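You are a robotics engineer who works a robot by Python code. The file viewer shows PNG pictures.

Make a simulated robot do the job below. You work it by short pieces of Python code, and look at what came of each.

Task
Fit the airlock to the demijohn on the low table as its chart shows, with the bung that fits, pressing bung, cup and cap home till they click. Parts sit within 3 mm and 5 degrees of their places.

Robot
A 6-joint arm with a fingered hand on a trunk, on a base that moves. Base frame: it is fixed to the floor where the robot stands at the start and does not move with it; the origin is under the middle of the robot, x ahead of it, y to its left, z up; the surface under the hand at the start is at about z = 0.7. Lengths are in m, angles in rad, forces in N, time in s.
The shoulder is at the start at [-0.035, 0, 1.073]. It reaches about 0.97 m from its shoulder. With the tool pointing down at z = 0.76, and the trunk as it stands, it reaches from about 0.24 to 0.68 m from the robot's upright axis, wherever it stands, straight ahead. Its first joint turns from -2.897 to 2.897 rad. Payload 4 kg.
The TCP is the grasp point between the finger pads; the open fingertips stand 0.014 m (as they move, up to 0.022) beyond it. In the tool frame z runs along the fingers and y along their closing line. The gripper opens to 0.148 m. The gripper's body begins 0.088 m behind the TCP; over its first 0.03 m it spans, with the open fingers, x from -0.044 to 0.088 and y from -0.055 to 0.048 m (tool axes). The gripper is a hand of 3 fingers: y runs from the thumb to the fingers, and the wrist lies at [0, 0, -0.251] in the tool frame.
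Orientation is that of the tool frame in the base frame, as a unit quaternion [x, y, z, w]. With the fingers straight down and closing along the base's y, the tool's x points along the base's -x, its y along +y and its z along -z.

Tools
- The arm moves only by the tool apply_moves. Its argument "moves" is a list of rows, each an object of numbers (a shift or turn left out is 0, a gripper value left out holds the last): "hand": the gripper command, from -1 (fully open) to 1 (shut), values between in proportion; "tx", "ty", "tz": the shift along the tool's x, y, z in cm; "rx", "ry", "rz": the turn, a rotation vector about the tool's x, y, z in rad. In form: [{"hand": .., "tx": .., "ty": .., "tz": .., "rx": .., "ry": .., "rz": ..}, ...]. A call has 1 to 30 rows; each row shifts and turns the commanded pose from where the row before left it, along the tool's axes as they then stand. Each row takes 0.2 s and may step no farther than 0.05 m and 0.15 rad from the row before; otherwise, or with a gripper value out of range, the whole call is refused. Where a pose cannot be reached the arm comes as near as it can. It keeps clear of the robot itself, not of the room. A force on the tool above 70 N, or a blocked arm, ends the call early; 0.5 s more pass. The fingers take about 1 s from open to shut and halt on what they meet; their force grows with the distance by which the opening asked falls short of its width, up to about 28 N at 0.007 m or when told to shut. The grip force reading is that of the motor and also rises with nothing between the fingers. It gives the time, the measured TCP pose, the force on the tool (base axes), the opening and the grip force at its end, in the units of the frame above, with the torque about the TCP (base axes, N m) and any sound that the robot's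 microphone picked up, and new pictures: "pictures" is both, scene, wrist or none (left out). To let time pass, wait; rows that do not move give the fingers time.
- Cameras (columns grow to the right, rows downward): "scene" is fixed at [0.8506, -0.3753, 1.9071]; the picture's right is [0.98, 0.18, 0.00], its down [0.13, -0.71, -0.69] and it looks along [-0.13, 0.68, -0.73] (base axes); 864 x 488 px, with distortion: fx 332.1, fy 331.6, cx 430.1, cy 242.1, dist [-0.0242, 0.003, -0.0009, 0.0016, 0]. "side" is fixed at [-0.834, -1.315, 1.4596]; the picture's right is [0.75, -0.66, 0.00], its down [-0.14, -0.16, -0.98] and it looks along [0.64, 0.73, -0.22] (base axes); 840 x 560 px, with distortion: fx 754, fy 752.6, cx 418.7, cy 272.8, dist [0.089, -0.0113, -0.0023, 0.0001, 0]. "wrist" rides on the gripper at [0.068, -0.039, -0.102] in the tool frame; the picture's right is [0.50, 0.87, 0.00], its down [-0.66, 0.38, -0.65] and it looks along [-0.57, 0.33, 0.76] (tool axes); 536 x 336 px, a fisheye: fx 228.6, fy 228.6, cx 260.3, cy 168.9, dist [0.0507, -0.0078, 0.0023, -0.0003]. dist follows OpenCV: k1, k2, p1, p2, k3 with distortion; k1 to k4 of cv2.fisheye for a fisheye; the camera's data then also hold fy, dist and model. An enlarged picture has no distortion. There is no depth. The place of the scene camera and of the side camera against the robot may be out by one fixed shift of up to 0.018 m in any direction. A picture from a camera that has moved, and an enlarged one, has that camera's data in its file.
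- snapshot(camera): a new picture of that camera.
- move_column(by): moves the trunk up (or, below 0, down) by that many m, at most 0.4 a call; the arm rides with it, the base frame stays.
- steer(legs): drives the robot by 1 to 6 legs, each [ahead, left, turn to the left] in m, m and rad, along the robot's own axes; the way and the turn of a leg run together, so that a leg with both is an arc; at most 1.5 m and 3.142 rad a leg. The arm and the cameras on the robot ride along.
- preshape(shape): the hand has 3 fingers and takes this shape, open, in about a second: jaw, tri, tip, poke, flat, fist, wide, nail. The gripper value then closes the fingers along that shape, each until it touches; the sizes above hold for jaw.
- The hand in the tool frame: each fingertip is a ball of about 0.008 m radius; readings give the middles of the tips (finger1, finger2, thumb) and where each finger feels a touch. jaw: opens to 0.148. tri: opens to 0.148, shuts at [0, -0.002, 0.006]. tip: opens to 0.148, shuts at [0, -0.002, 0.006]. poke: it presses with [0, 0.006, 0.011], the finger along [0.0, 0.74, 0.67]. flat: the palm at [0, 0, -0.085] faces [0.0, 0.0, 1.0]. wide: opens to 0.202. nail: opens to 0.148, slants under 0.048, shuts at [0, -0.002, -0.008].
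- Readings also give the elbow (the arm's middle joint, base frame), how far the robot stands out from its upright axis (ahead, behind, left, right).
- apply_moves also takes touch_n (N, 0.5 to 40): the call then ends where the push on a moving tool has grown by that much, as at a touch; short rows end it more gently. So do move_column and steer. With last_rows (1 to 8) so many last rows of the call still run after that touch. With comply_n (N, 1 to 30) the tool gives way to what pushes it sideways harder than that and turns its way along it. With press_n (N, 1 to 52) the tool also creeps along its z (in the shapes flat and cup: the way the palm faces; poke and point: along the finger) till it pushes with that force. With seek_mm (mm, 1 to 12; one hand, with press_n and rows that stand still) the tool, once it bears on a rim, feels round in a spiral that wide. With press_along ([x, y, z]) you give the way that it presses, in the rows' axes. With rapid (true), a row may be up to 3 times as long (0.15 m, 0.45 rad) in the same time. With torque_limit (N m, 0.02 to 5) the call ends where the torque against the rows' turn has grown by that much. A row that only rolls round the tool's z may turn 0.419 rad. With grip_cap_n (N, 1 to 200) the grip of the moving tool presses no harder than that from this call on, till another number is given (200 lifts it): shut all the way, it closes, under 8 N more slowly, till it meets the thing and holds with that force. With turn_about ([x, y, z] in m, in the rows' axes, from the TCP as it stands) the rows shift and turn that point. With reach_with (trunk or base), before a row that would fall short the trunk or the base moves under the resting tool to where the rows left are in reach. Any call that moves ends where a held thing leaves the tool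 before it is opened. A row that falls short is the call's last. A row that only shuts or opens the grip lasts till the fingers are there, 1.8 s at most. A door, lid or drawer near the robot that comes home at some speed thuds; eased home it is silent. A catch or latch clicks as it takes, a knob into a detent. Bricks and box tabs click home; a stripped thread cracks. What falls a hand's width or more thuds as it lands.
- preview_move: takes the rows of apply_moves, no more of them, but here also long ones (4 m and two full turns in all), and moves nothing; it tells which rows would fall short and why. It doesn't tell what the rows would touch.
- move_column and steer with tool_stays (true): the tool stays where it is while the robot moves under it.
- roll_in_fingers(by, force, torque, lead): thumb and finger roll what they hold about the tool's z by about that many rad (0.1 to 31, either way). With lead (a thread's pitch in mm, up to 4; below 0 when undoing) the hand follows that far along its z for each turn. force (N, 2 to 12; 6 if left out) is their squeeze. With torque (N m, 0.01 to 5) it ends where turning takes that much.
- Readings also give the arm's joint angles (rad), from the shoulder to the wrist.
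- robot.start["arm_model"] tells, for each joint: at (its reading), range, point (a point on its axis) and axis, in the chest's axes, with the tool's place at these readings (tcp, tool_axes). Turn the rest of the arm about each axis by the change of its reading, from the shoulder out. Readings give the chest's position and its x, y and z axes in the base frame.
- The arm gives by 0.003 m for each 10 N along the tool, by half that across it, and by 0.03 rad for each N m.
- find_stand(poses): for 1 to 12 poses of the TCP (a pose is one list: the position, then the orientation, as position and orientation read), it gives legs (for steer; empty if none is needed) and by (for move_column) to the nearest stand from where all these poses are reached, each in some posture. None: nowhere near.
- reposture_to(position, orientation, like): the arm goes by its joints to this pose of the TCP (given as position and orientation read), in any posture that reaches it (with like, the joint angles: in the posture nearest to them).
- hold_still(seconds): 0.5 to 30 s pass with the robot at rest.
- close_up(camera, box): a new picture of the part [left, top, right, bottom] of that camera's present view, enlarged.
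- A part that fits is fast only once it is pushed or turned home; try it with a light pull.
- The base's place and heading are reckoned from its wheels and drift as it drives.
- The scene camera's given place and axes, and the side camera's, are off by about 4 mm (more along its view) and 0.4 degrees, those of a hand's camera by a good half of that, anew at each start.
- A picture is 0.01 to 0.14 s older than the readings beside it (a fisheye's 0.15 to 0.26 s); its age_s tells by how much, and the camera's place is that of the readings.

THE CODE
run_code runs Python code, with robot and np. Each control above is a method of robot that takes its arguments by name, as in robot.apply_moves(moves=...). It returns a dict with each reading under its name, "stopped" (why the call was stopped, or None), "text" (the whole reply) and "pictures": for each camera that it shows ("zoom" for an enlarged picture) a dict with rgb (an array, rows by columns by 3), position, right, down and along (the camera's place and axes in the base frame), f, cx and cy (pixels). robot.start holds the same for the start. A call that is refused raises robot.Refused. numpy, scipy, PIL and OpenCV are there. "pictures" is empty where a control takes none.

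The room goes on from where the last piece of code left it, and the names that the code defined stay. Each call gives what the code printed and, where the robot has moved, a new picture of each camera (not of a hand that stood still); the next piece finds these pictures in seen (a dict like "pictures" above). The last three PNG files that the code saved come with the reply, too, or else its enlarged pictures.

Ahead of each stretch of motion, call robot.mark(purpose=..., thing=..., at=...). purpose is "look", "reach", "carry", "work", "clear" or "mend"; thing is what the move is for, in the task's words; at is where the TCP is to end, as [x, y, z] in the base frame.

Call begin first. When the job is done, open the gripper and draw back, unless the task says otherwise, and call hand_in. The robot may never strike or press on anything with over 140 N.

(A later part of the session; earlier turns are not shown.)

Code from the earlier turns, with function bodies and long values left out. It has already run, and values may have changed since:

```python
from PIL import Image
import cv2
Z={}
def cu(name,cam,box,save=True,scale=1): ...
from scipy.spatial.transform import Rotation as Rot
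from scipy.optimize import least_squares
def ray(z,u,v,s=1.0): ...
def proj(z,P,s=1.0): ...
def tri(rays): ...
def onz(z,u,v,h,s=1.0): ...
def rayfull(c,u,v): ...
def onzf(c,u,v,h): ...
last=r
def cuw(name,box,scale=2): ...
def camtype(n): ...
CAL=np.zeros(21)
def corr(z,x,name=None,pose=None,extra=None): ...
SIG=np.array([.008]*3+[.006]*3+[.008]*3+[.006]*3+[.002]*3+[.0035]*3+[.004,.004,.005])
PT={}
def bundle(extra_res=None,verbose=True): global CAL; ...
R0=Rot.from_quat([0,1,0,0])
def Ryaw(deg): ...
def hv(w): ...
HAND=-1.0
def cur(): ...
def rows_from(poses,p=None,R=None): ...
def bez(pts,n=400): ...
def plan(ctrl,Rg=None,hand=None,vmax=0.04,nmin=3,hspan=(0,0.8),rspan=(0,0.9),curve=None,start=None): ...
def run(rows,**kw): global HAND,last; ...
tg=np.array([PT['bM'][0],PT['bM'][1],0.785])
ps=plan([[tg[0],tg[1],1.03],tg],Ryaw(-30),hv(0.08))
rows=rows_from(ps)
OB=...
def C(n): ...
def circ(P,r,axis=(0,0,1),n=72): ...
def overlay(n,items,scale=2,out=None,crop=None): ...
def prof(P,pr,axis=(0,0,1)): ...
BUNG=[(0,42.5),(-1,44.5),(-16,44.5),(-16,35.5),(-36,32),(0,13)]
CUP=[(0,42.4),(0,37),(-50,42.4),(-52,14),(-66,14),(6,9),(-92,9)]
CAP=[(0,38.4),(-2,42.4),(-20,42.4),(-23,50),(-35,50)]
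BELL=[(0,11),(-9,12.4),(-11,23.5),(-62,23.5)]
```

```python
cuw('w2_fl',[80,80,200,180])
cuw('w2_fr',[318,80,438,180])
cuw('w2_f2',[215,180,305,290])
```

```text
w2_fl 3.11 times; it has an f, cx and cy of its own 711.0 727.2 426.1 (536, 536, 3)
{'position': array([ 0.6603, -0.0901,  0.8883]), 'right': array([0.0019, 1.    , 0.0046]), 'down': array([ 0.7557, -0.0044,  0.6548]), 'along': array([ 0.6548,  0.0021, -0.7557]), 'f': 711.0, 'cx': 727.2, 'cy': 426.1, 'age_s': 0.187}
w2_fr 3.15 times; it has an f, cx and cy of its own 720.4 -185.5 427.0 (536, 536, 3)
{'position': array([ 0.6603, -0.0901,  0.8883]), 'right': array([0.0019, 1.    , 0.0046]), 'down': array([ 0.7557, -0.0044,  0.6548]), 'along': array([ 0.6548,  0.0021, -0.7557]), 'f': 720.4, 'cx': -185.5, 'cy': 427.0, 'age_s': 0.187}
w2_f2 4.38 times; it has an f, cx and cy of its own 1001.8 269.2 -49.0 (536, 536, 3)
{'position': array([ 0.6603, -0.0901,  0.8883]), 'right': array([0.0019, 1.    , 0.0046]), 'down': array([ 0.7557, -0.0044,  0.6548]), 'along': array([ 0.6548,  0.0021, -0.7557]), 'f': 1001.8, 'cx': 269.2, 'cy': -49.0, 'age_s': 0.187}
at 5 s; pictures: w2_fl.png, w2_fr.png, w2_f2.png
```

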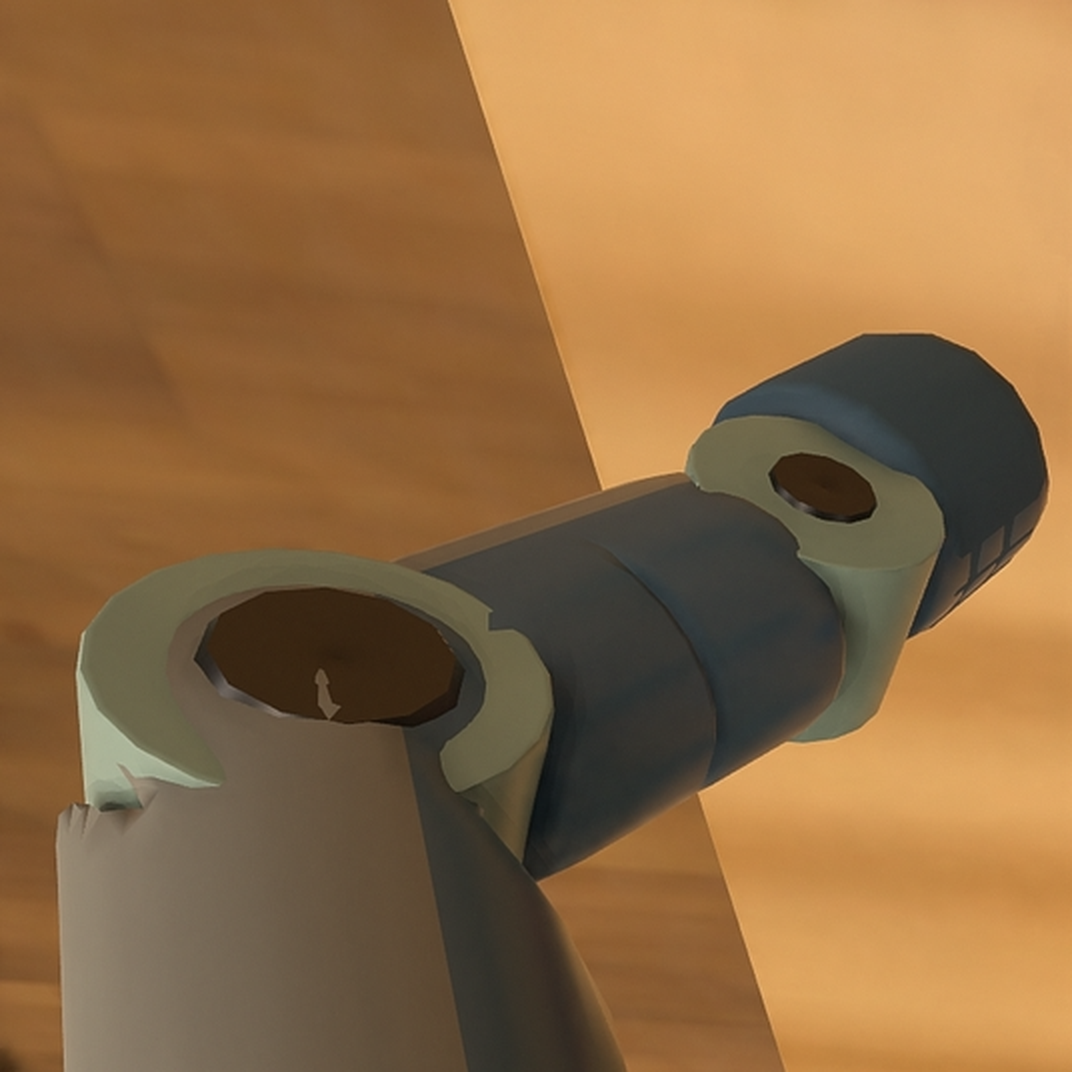

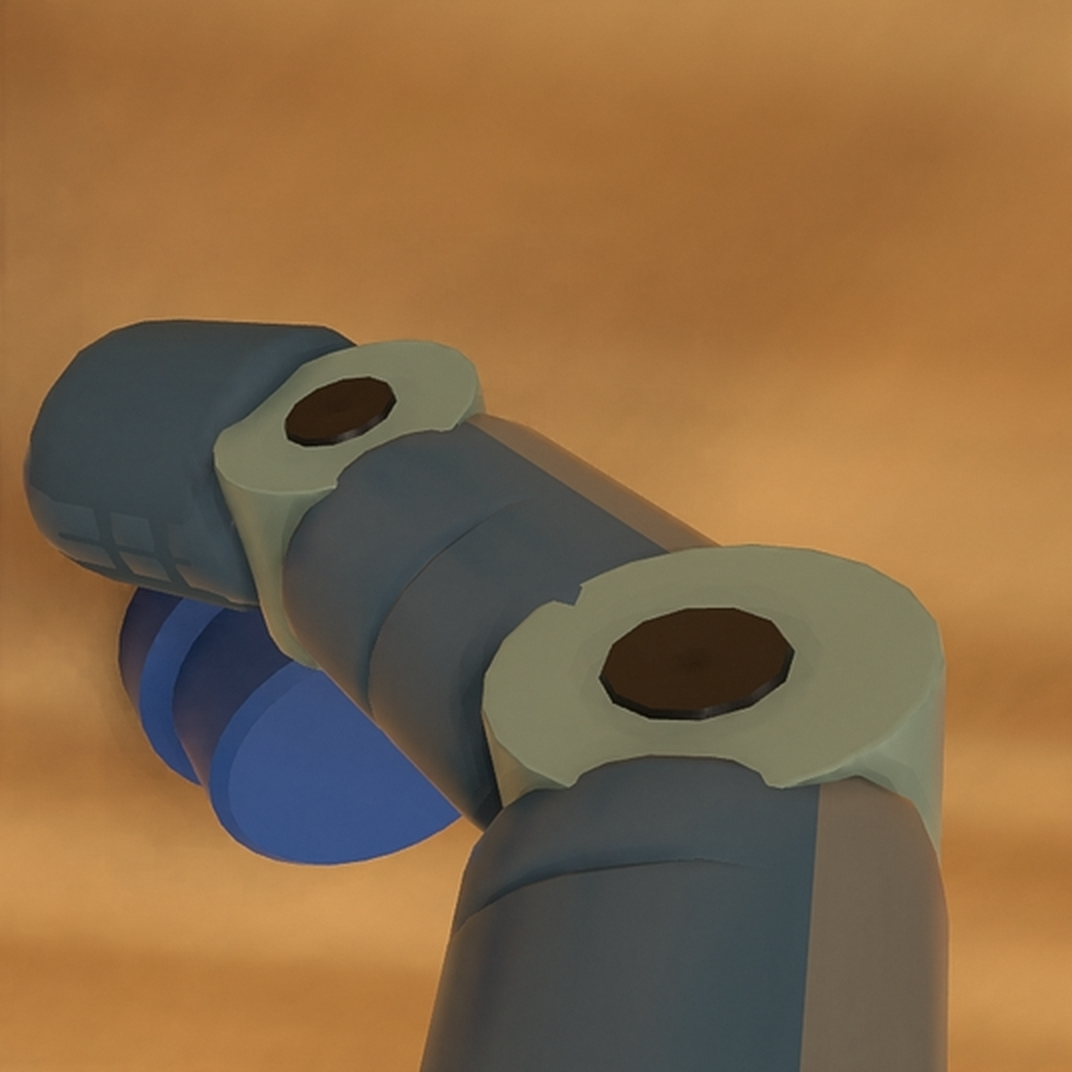

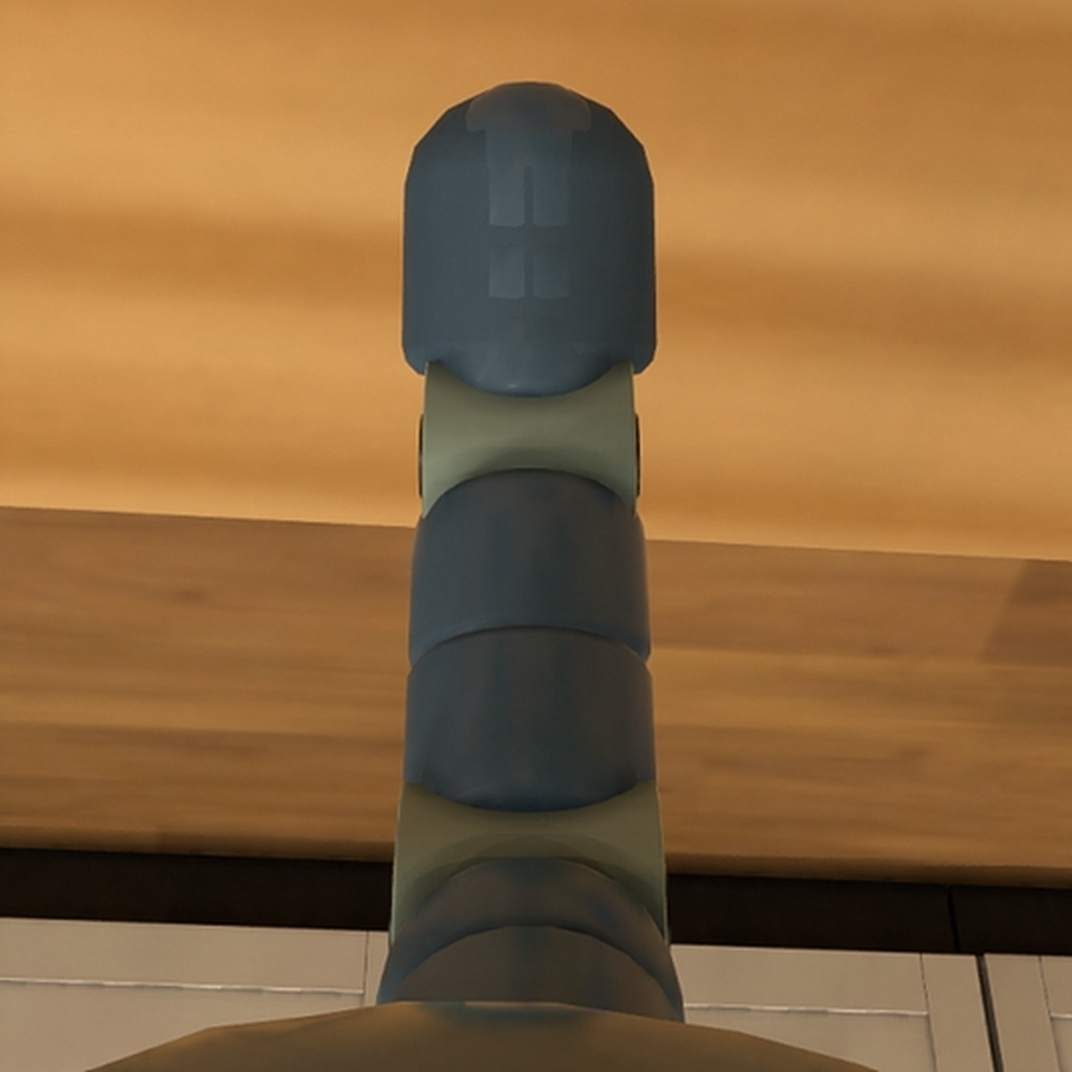

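```python
TIPOB=[]  # (pic, tcp, R, tip_tool, u,v,scale,sigma_mm)
p,R=cur(); ft=np.array(last['fingertips'])
TIPOB+=[('w2_fl',p,R,ft[2],930,455,2,.7),('w2_fr',p,R,ft[0],150,445,2,.7),('w2_f2',p,R,ft[1],529,207,2,.4),
        ('s2_hand',p,R,ft[0],508,493,1.5,.6),('s2_hand',p,R,ft[2],735,564,1.5,.5)]
AXOB=[('s2_hand',p,R,694,8,1.5,.4)]
LOOSE={'w1_neck','w1_parts','w1_L'}
def bundle(extra_res=None,verbose=True):
    global CAL,TIPOFF
    names=sorted({o[1] for o in OB})
    key=lambda n:tuple(np.round(Z[n]['position'],4))
    groups=sorted({key(o[0]) for o in OB+TIPOB if camtype(o[0])=='wrist'})
    gs=np.array([[.005]*3+[.008]*3 if g in {key(n) for n in LOOSE} else [.0003]*3+[.001]*3 for g in groups])
    P0=[PT[k] if k in PT else tri([ray(Z[n],u,v,s) for n,kk,u,v,s,_ in OB if kk==k])[0] for k in names]
    x0=np.concatenate([CAL,np.zeros(6*len(groups)),np.ravel(P0),[0,0]])
    ng=21+6*len(groups)
    def f(x):
        P=dict(zip(names,x[ng:-2].reshape(-1,3))); out=[]; cs={}
        def cam(n,noex=False):
            if noex: return corr(Z[n],x,n)
            if n not in cs:
                ex=None
                if camtype(n)=='wrist':
                    i=groups.index(key(n)); ex=x[21+6*i:27+6*i]
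                cs[n]=corr(Z[n],x,n,extra=ex)
            return cs[n]
        for n,k,u,v,s,sg in OB: out+=list((proj(cam(n),P[k],s)-[u,v])/s/sg)
        for n,p,R,t,u,v,s,sg in TIPOB:
            rad=np.array([t[0],t[1],0]);rad/=np.linalg.norm(rad)
            Q=p+R.apply(t+rad*x[-2]+np.array([0,0,x[-1]])); c=cam(n,True)
            out+=list((proj(c,Q,s)-[u,v])/s/c['f']*((Q-c['position'])@c['along'])*1000/sg)
        for n,p,R,u,v,s,sg in AXOB:
            o,d=ray(cam(n,True),u,v,s); a=R.apply([0,0,1]); nn=np.cross(d,a); nn/=np.linalg.norm(nn)
            out.append((p-o)@nn*1000/sg)
        out+=list(x[:21]/SIG)+list((x[21:ng].reshape(-1,6)/gs).ravel())+list(x[-2:]/.002)
        out+=[(P['bS'][2]-P['bM'][2])/.0003,(P['bL'][2]-P['bM'][2])/.0003,(P['screw'][2]-P['screw2'][2])/.0003]
        if extra_res: out+=list(extra_res(P))
        return np.array(out)
    s=least_squares(f,x0,x_scale=1e-3)
    CAL=s.x[:21]; TIPOFF=s.x[-2:]; cov=np.linalg.inv(s.jac.T@s.jac); sd=np.sqrt(np.diag(cov))
    for i,k in enumerate(names):
        PT[k]=s.x[ng+3*i:ng+3*i+3]
        if verbose: print(k,PT[k].round(4),(1000*sd[ng+3*i:ng+3*i+3]).round(1))
    if verbose:
        print('cal',(CAL*1000).round(1),'tipoff',(TIPOFF*1000).round(1)); print('cost',2*s.cost,len(s.fun)-len(s.x))
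        print('poses',(s.x[21:ng].reshape(-1,6)*1000).round(1))
        rr=s.fun[:2*len(OB+TIPOB)].reshape(-1,2)
        print([(o[0],str(o[1]),r_.round(1).tolist()) for o,r_ in zip(OB+TIPOB,rr) if np.abs(r_).max()>1.5], s.fun[2*len(OB+TIPOB):][:len(AXOB)])
    return s
s=bundle()
```

```text
bL [0.794  0.2179 0.7336] [1.1 1.1 1.6]
bM [ 0.7335 -0.0896  0.7336] [0.6 0.4 1.6]
bS [0.6931 0.4481 0.7335] [1.5 1.8 1.6]
bell [0.6622 0.3309 0.7595] [1.3 1.8 2.5]
cap [0.7809 0.0118 0.7326] [0.8 0.7 1.6]
cup [ 0.6166 -0.069   0.7937] [0.7 0.6 1.5]
neck [0.5905 0.1656 0.9686] [1.2 1.1 1.6]
screw [ 0.6124 -0.1108  0.7036] [0.8 0.6 1.6]
screw2 [ 0.6211 -0.0267  0.7035] [0.8 0.7 1.6]
tube [ 0.617  -0.0685  0.7998] [0.8 0.6 1.6]
cal [ 5.4  3.9  2.   2.  -1.5 -0.3  5.7 -1.3  4.3  0.4  0.8 -1.1  0.1  1.3
  0.3 -1.5  3.  -0.   0.6  1.  -1.8] tipoff [2.8 1. ]
cost 42.9594229505314 66
poses [[ 0.   0.  -0.   0.2 -0.2 -0.1]
 [-8.1 -1.5 -1.5  1.2 -1.  -0.4]
 [ 0.1 -0.   0.1  0.1 -0.2 -0. ]]
[('w2_fl', '[ 0.7391 -0.0902  0.786 ]', [-2.8, 1.6]), ('w2_fr', '[ 0.7391 -0.0902  0.786 ]', [0.6, 1.5]), ('w2_f2', '[ 0.7391 -0.0902  0.786 ]', [1.4, -2.1])] [0.80495321]
at 5 s; pictures: none, as the robot has not moved
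```

```python
tg=np.array([PT['bM'][0],PT['bM'][1],0.7325])
ps=plan([[tg[0],tg[1],0.77],tg],Ryaw(-30),hv(0.062),vmax=0.018,hspan=(0,1))
rows=rows_from(ps)+[dict(hand=1.0)]
robot.mark(purpose='reach',thing='bung that fits',at=tg.tolist())
run(rows); print('target',tg)
cuw('w3_bM',[195,70,325,200])
cu('s3_hand','side',[500,330,605,405],scale=1.5)
```

```text
clock: 7.0
position: [0.7334, -0.0905, 0.7332]
orientation: [0.259, 0.966, 0.001, 0.0]
force: [0.0, -0.2, -0.6]
moment: [0.03, 0.04, 0.02]
grip_width: 0.0386
gripper_force: 27.6
shape: jaw
fingertips: [[0.0233, 0.013, 0.0054], [-0.0231, 0.0134, 0.0047], [0.0002, -0.0259, 0.0047]]
touch: [[0.0192, 0.0097, 0.0055], [-0.0195, 0.0108, 0.0049], [0.0, -0.0211, 0.0046]]
joint angles: [0.262, 0.925, 0.0, 1.314, 0.072, 0.738, -1.36]
elbow: [0.485, -0.0116, 1.21]
joints allow a turn about the tool's z of: [4.363, -1.571]
trunk travel left (down, up): [-0.225, 0.092]
robot x, y, heading: [0.1785, 0.0728, 0.005]
stands out: [0.621, 0.302, 0.347, 0.26]
chest position: [0.1145, 0.0708, 1.0765]
chest axes: [[0.9857, -0.002, -0.1687], [0.0021, 1.0, 0.0], [0.1687, -0.0004, 0.9857]]
tilt/yaw deg [  0.12   0.   -30.02]
target [ 0.73352249 -0.08963188  0.7325    ]
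w3_bM 3.80 times; it has an f, cx and cy of its own 869.7 269.3 410.8 (536, 536, 3)
{'position': array([ 0.6552, -0.0896,  0.8343]), 'right': array([0.0012, 1.    , 0.0027]), 'down': array([ 0.7559, -0.0027,  0.6547]), 'along': array([ 0.6547,  0.0013, -0.7559]), 'f': 869.7, 'cx': 269.3, 'cy': 410.8, 'age_s': 0.197}
s3_hand 7.52 times; it has an f, cx and cy of its own 5666.6 -581.0 -429.1 (564, 840, 3)
at 7 s; pictures: scene, wrist, side, w3_bM.png, s3_hand.png
```

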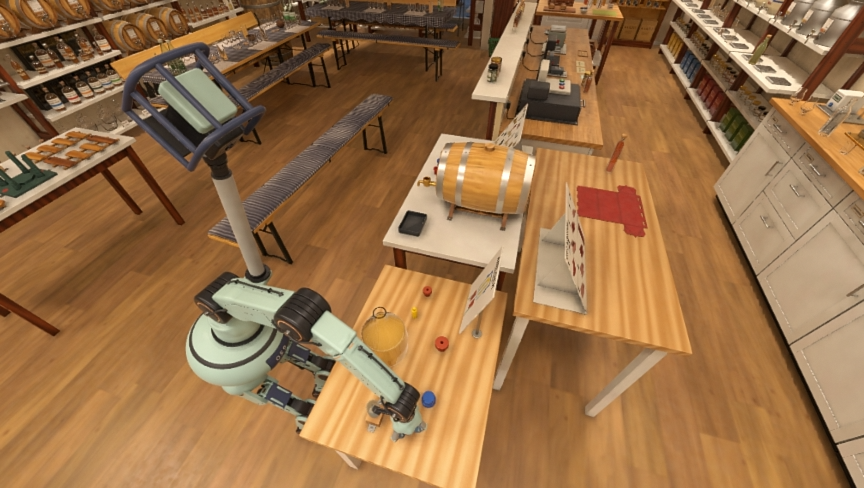

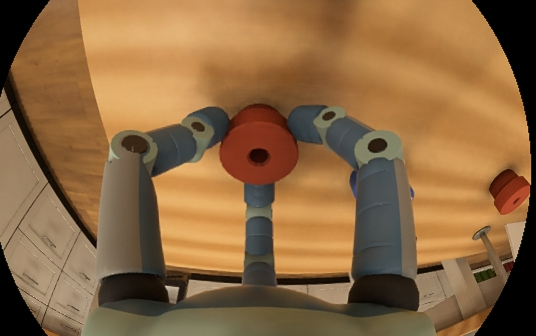

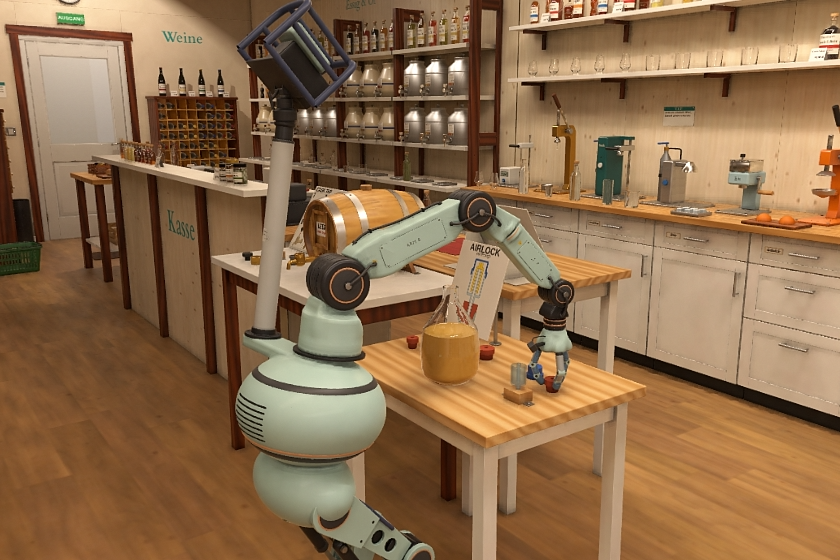

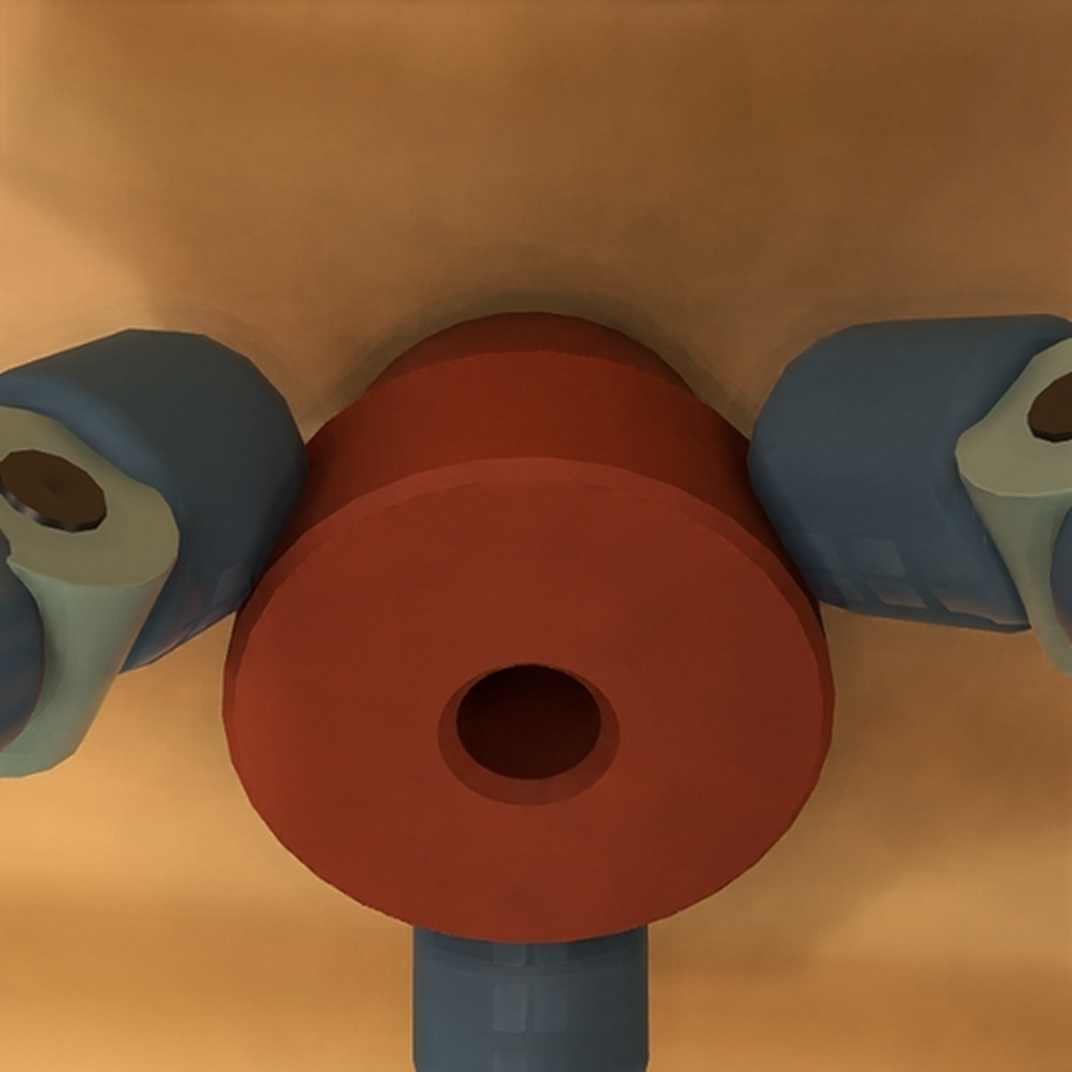

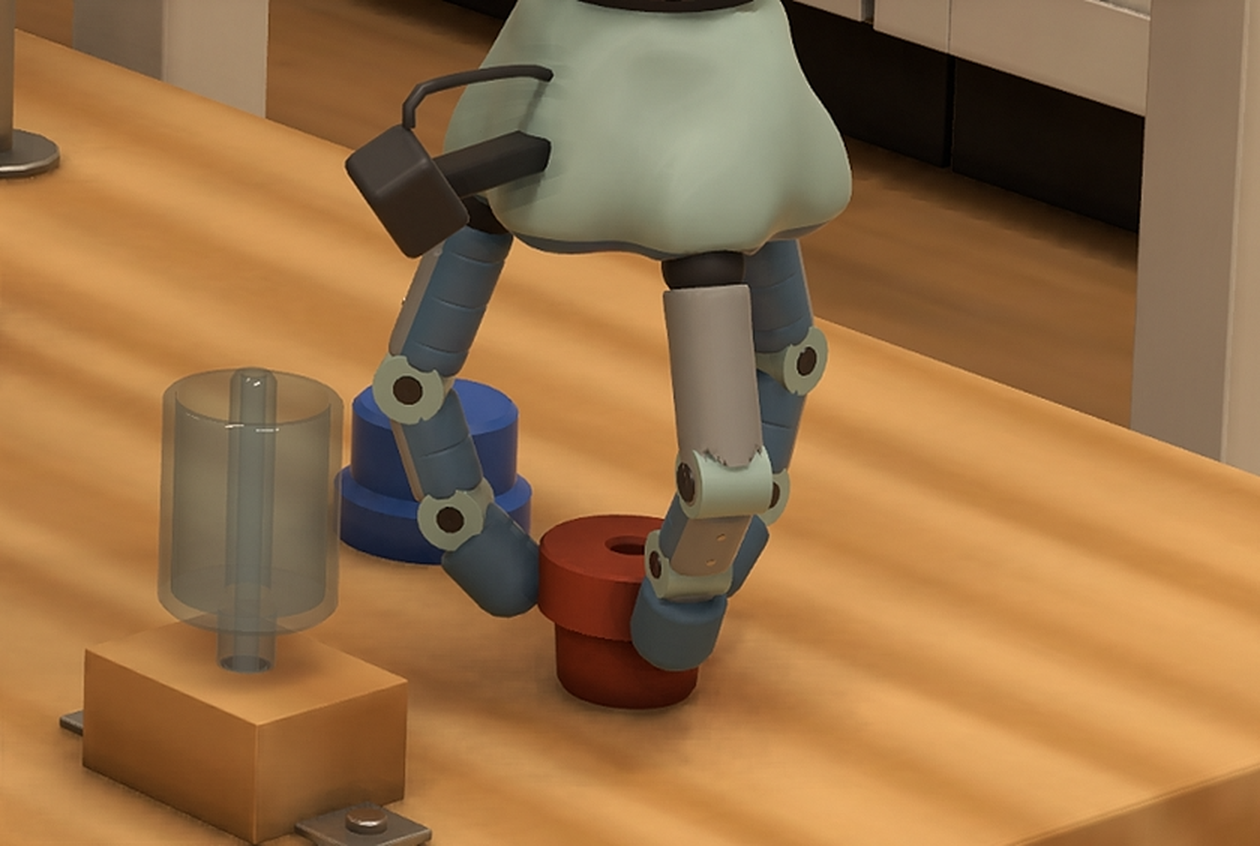

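```python
print(last['position'],last['orientation'])
p,R=cur(); N=PT['neck']
tg=np.array([N[0],N[1],1.018])
ctrl=[[p[0],p[1],0.90],[p[0]-0.02,p[1]+0.03,1.10],[N[0],N[1],1.10],tg]
Cv=bez([p]+ctrl); dd=np.linalg.norm(Cv[:,:2]-N[:2],axis=1)
for i in range(0,400,40): print(Cv[i].round(3),dd[i].round(3))
ps=plan(ctrl,Ryaw(-30),None,vmax=0.042)
rows=rows_from(ps); print(len(rows),robot.preview_move(moves=rows)['text'])
robot.mark(purpose='carry',thing='bung that fits',at=[N[0],N[1],0.985])
run(rows); print('target',tg)
cuw('w4',[195,60,325,200])
cu('s4','side',[405,245,495,305],scale=1.5)
cu('c4','scene',[345,285,415,330],scale=1.5)
```

```text
[0.7334, -0.0905, 0.7332] [0.259, 0.966, 0.001, 0.0]
[ 0.733 -0.09   0.733] 0.293
[ 0.732 -0.088  0.801] 0.29
[ 0.726 -0.079  0.868] 0.28
[ 0.716 -0.061  0.929] 0.259
[ 0.701 -0.034  0.982] 0.228
[6.810e-01 1.000e-03 1.022e+00] 0.188
[0.658 0.042 1.05 ] 0.141
[0.635 0.085 1.062] 0.092
[0.613 0.125 1.061] 0.047
[0.597 0.154 1.045] 0.013
17 every row is in reach
fingertips at the last pose, as now bent (base frame): [[0.577, 0.191, 1.011], [0.616, 0.168, 1.011], [0.577, 0.145, 1.011]]
clock: 10.9
position: [0.588, 0.1685, 1.0165]
orientation: [0.259, 0.966, -0.001, 0.0]
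force: [0.3, 0.3, -1.3]
moment: [-0.01, 0.04, 0.0]
grip_width: 0.0391
gripper_force: 28.7
shape: jaw
fingertips: [[0.0222, 0.0139, 0.0047], [-0.0231, 0.0134, 0.0047], [0.0002, -0.0252, 0.0054]]
touch: [[0.0184, 0.0114, 0.0049], [-0.0193, 0.0117, 0.0049], [0.0001, -0.021, 0.0051]]
joint angles: [-0.241, 0.124, 0.0, 1.85, -0.049, 1.004, -0.784]
elbow: [0.2844, 0.0888, 1.4175]
joints allow a turn about the tool's z of: [3.665, -2.094]
trunk travel left (down, up): [-0.225, 0.092]
robot x, y, heading: [0.1785, 0.0728, 0.005]
stands out: [0.476, 0.302, 0.347, 0.26]
chest position: [0.1144, 0.0708, 1.0765]
chest axes: [[0.9857, -0.002, -0.1686], [0.0021, 1.0, 0.0], [0.1686, -0.0004, 0.9857]]
tilt/yaw deg [ -0.12   0.   -30.02]
target [0.59047941 0.16561294 1.018     ]
w4 3.53 times; it has an f, cx and cy of its own 808.0 269.1 422.5 (536, 536, 3)
{'position': array([0.51  , 0.1673, 1.1173]), 'right': array([ 0.0011,  1.    , -0.002 ]), 'down': array([7.576e-01, 5.000e-04, 6.528e-01]), 'along': array([ 0.6528, -0.0022, -0.7576]), 'f': 808.0, 'cx': 269.1, 'cy': 422.5, 'age_s': 0.179}
s4 9.34 times; it has an f, cx and cy of its own 7043.6 127.9 261.2 (564, 840, 3)
c4 10.70 times; it has an f, cx and cy of its own 3555.1 970.7 -460.7 (486, 864, 3)
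at 11 s; pictures: scene, wrist, side, w4.png, s4.png, c4.png
```

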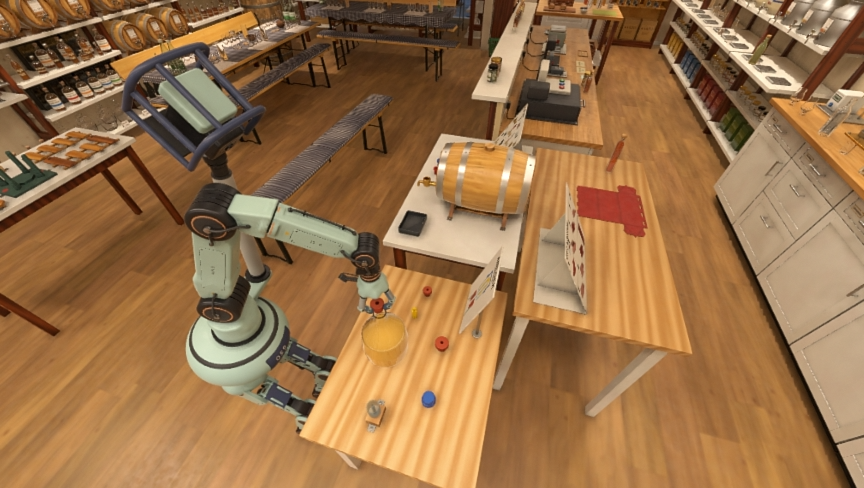

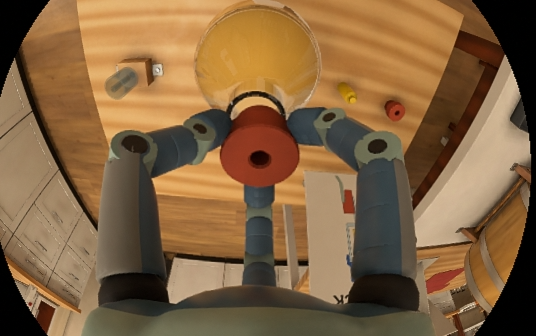

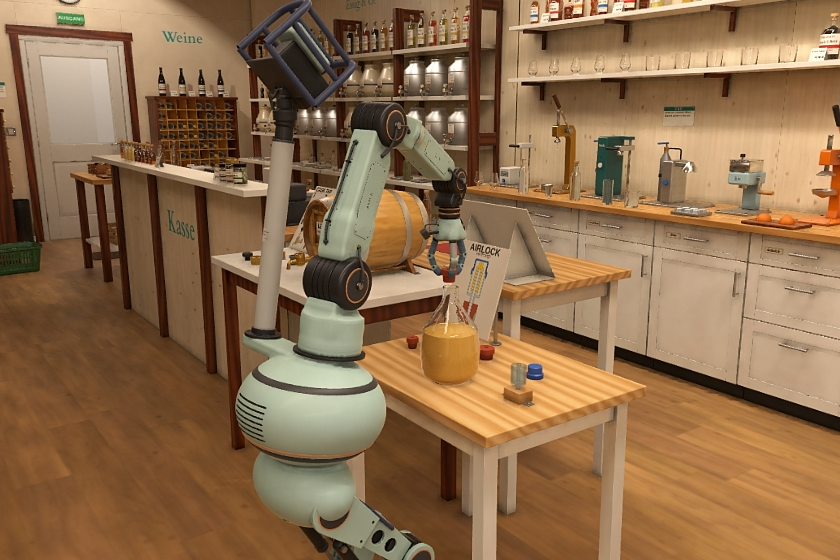

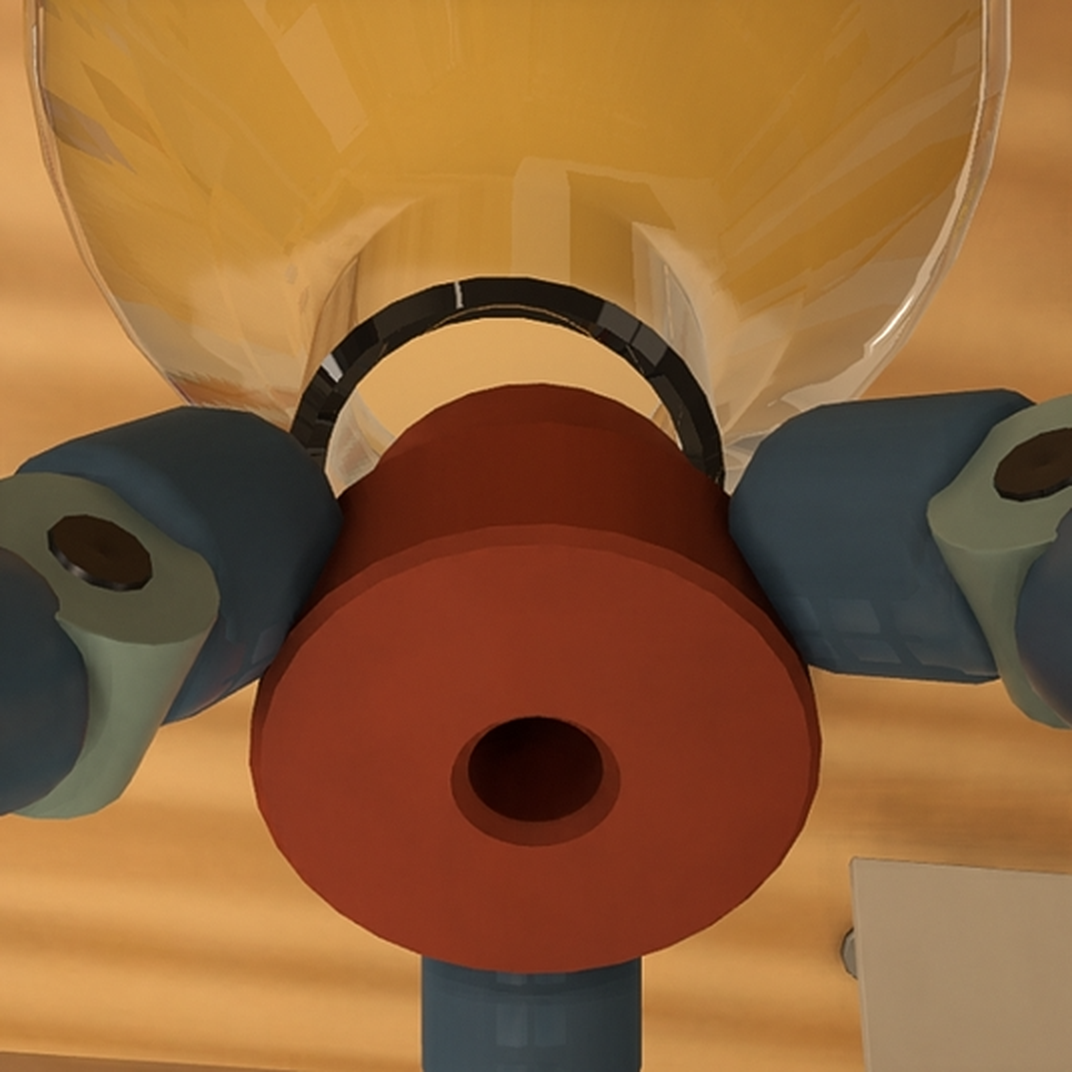

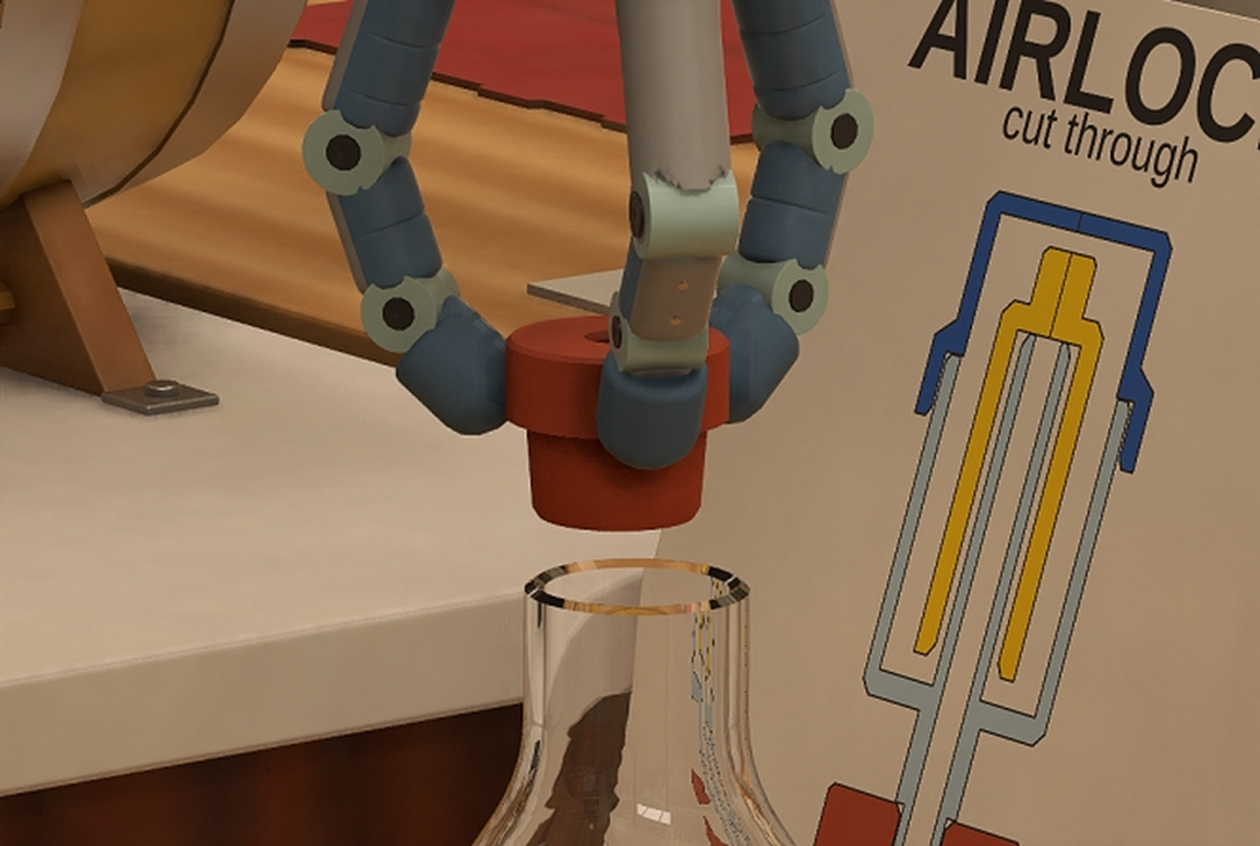

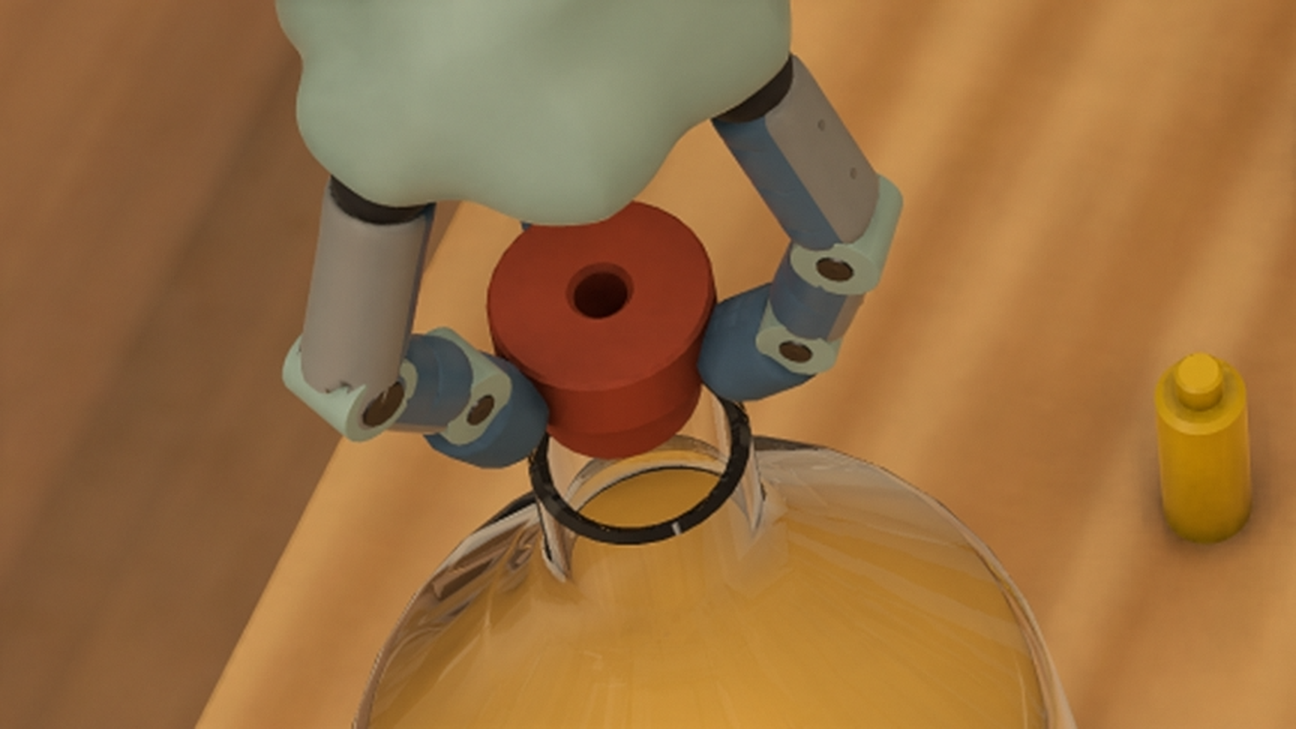

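```python
cuw('w4_r',[325,65,415,135])
cuw('w4_l',[95,45,175,110])
OB+=[('s4','neck',637,586.5,1.5,1),('c4','bell',1198,373,1.5,1.5),('c4','neck',640.5,449,1.5,2),
     ('w4','held1',535.5,780,2,1),('c4','held1',600,290,1.5,1.5),('s4','held1',618,337,1.5,1.5)]
s=bundle()
overlay('w4',prof(PT['neck'],[(0,45),(0,37)])+prof(PT['held1'],BUNG),2)
```

```text
w4_r 4.26 times; it has an f, cx and cy of its own 974.2 -284.0 617.6 (536, 536, 3)
{'position': array([0.51  , 0.1673, 1.1173]), 'right': array([ 0.0011,  1.    , -0.002 ]), 'down': array([7.576e-01, 5.000e-04, 6.528e-01]), 'along': array([ 0.6528, -0.0022, -0.7576]), 'f': 974.2, 'cx': -284.0, 'cy': 617.6, 'age_s': 0.179}
w4_l 4.20 times; it has an f, cx and cy of its own 960.0 916.4 742.7 (536, 536, 3)
{'position': array([0.51  , 0.1673, 1.1173]), 'right': array([ 0.0011,  1.    , -0.002 ]), 'down': array([7.576e-01, 5.000e-04, 6.528e-01]), 'along': array([ 0.6528, -0.0022, -0.7576]), 'f': 960.0, 'cx': 916.4, 'cy': 742.7, 'age_s': 0.179}
bL [0.7943 0.2172 0.7341] [0.9 1.  1.5]
bM [ 0.7334 -0.0895  0.7342] [0.6 0.4 1.5]
bS [0.694  0.4472 0.7341] [1.3 1.6 1.6]
bell [0.663  0.3301 0.7602] [1.1 1.5 2.2]
cap [0.7808 0.0116 0.7331] [0.7 0.6 1.6]
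cup [ 0.6169 -0.0688  0.7944] [0.7 0.5 1.5]
held1 [0.5883 0.1674 1.0205] [0.9 0.5 1.6]
neck [0.5913 0.1648 0.9692] [0.9 0.7 1.5]
screw [ 0.6125 -0.1104  0.7044] [0.8 0.6 1.6]
screw2 [ 0.6214 -0.0266  0.7044] [0.8 0.7 1.6]
tube [ 0.6173 -0.0684  0.8005] [0.7 0.6 1.5]
cal [ 5.5  3.3 -0.9  3.1 -0.6 -2.2  9.3  3.6  7.   0.9  3.7 -2.7  0.1  1.3
  0.6 -1.6  3.3  1.3  1.7  0.9 -2.1] tipoff [2.6 0.7]
cost 49.73019375379066 75
poses [[ 0.   0.  -0.   0.2 -0.1 -0.1]
 [-0.1  0.1 -0.1  0.1  0.3  0.1]
 [-7.2 -2.2 -1.6  1.5 -0.4 -1. ]
 [ 0.1 -0.1  0.1  0.1 -0.3 -0.1]]
[('w2_fl', '[ 0.7391 -0.0902  0.786 ]', [-2.9, 1.9]), ('w2_fr', '[ 0.7391 -0.0902  0.786 ]', [0.4, 1.7]), ('w2_f2', '[ 0.7391 -0.0902  0.786 ]', [1.3, -1.7])] [1.59704441]
at 11 s; pictures: w4_r.png, w4_l.png, w4_ov.png
```

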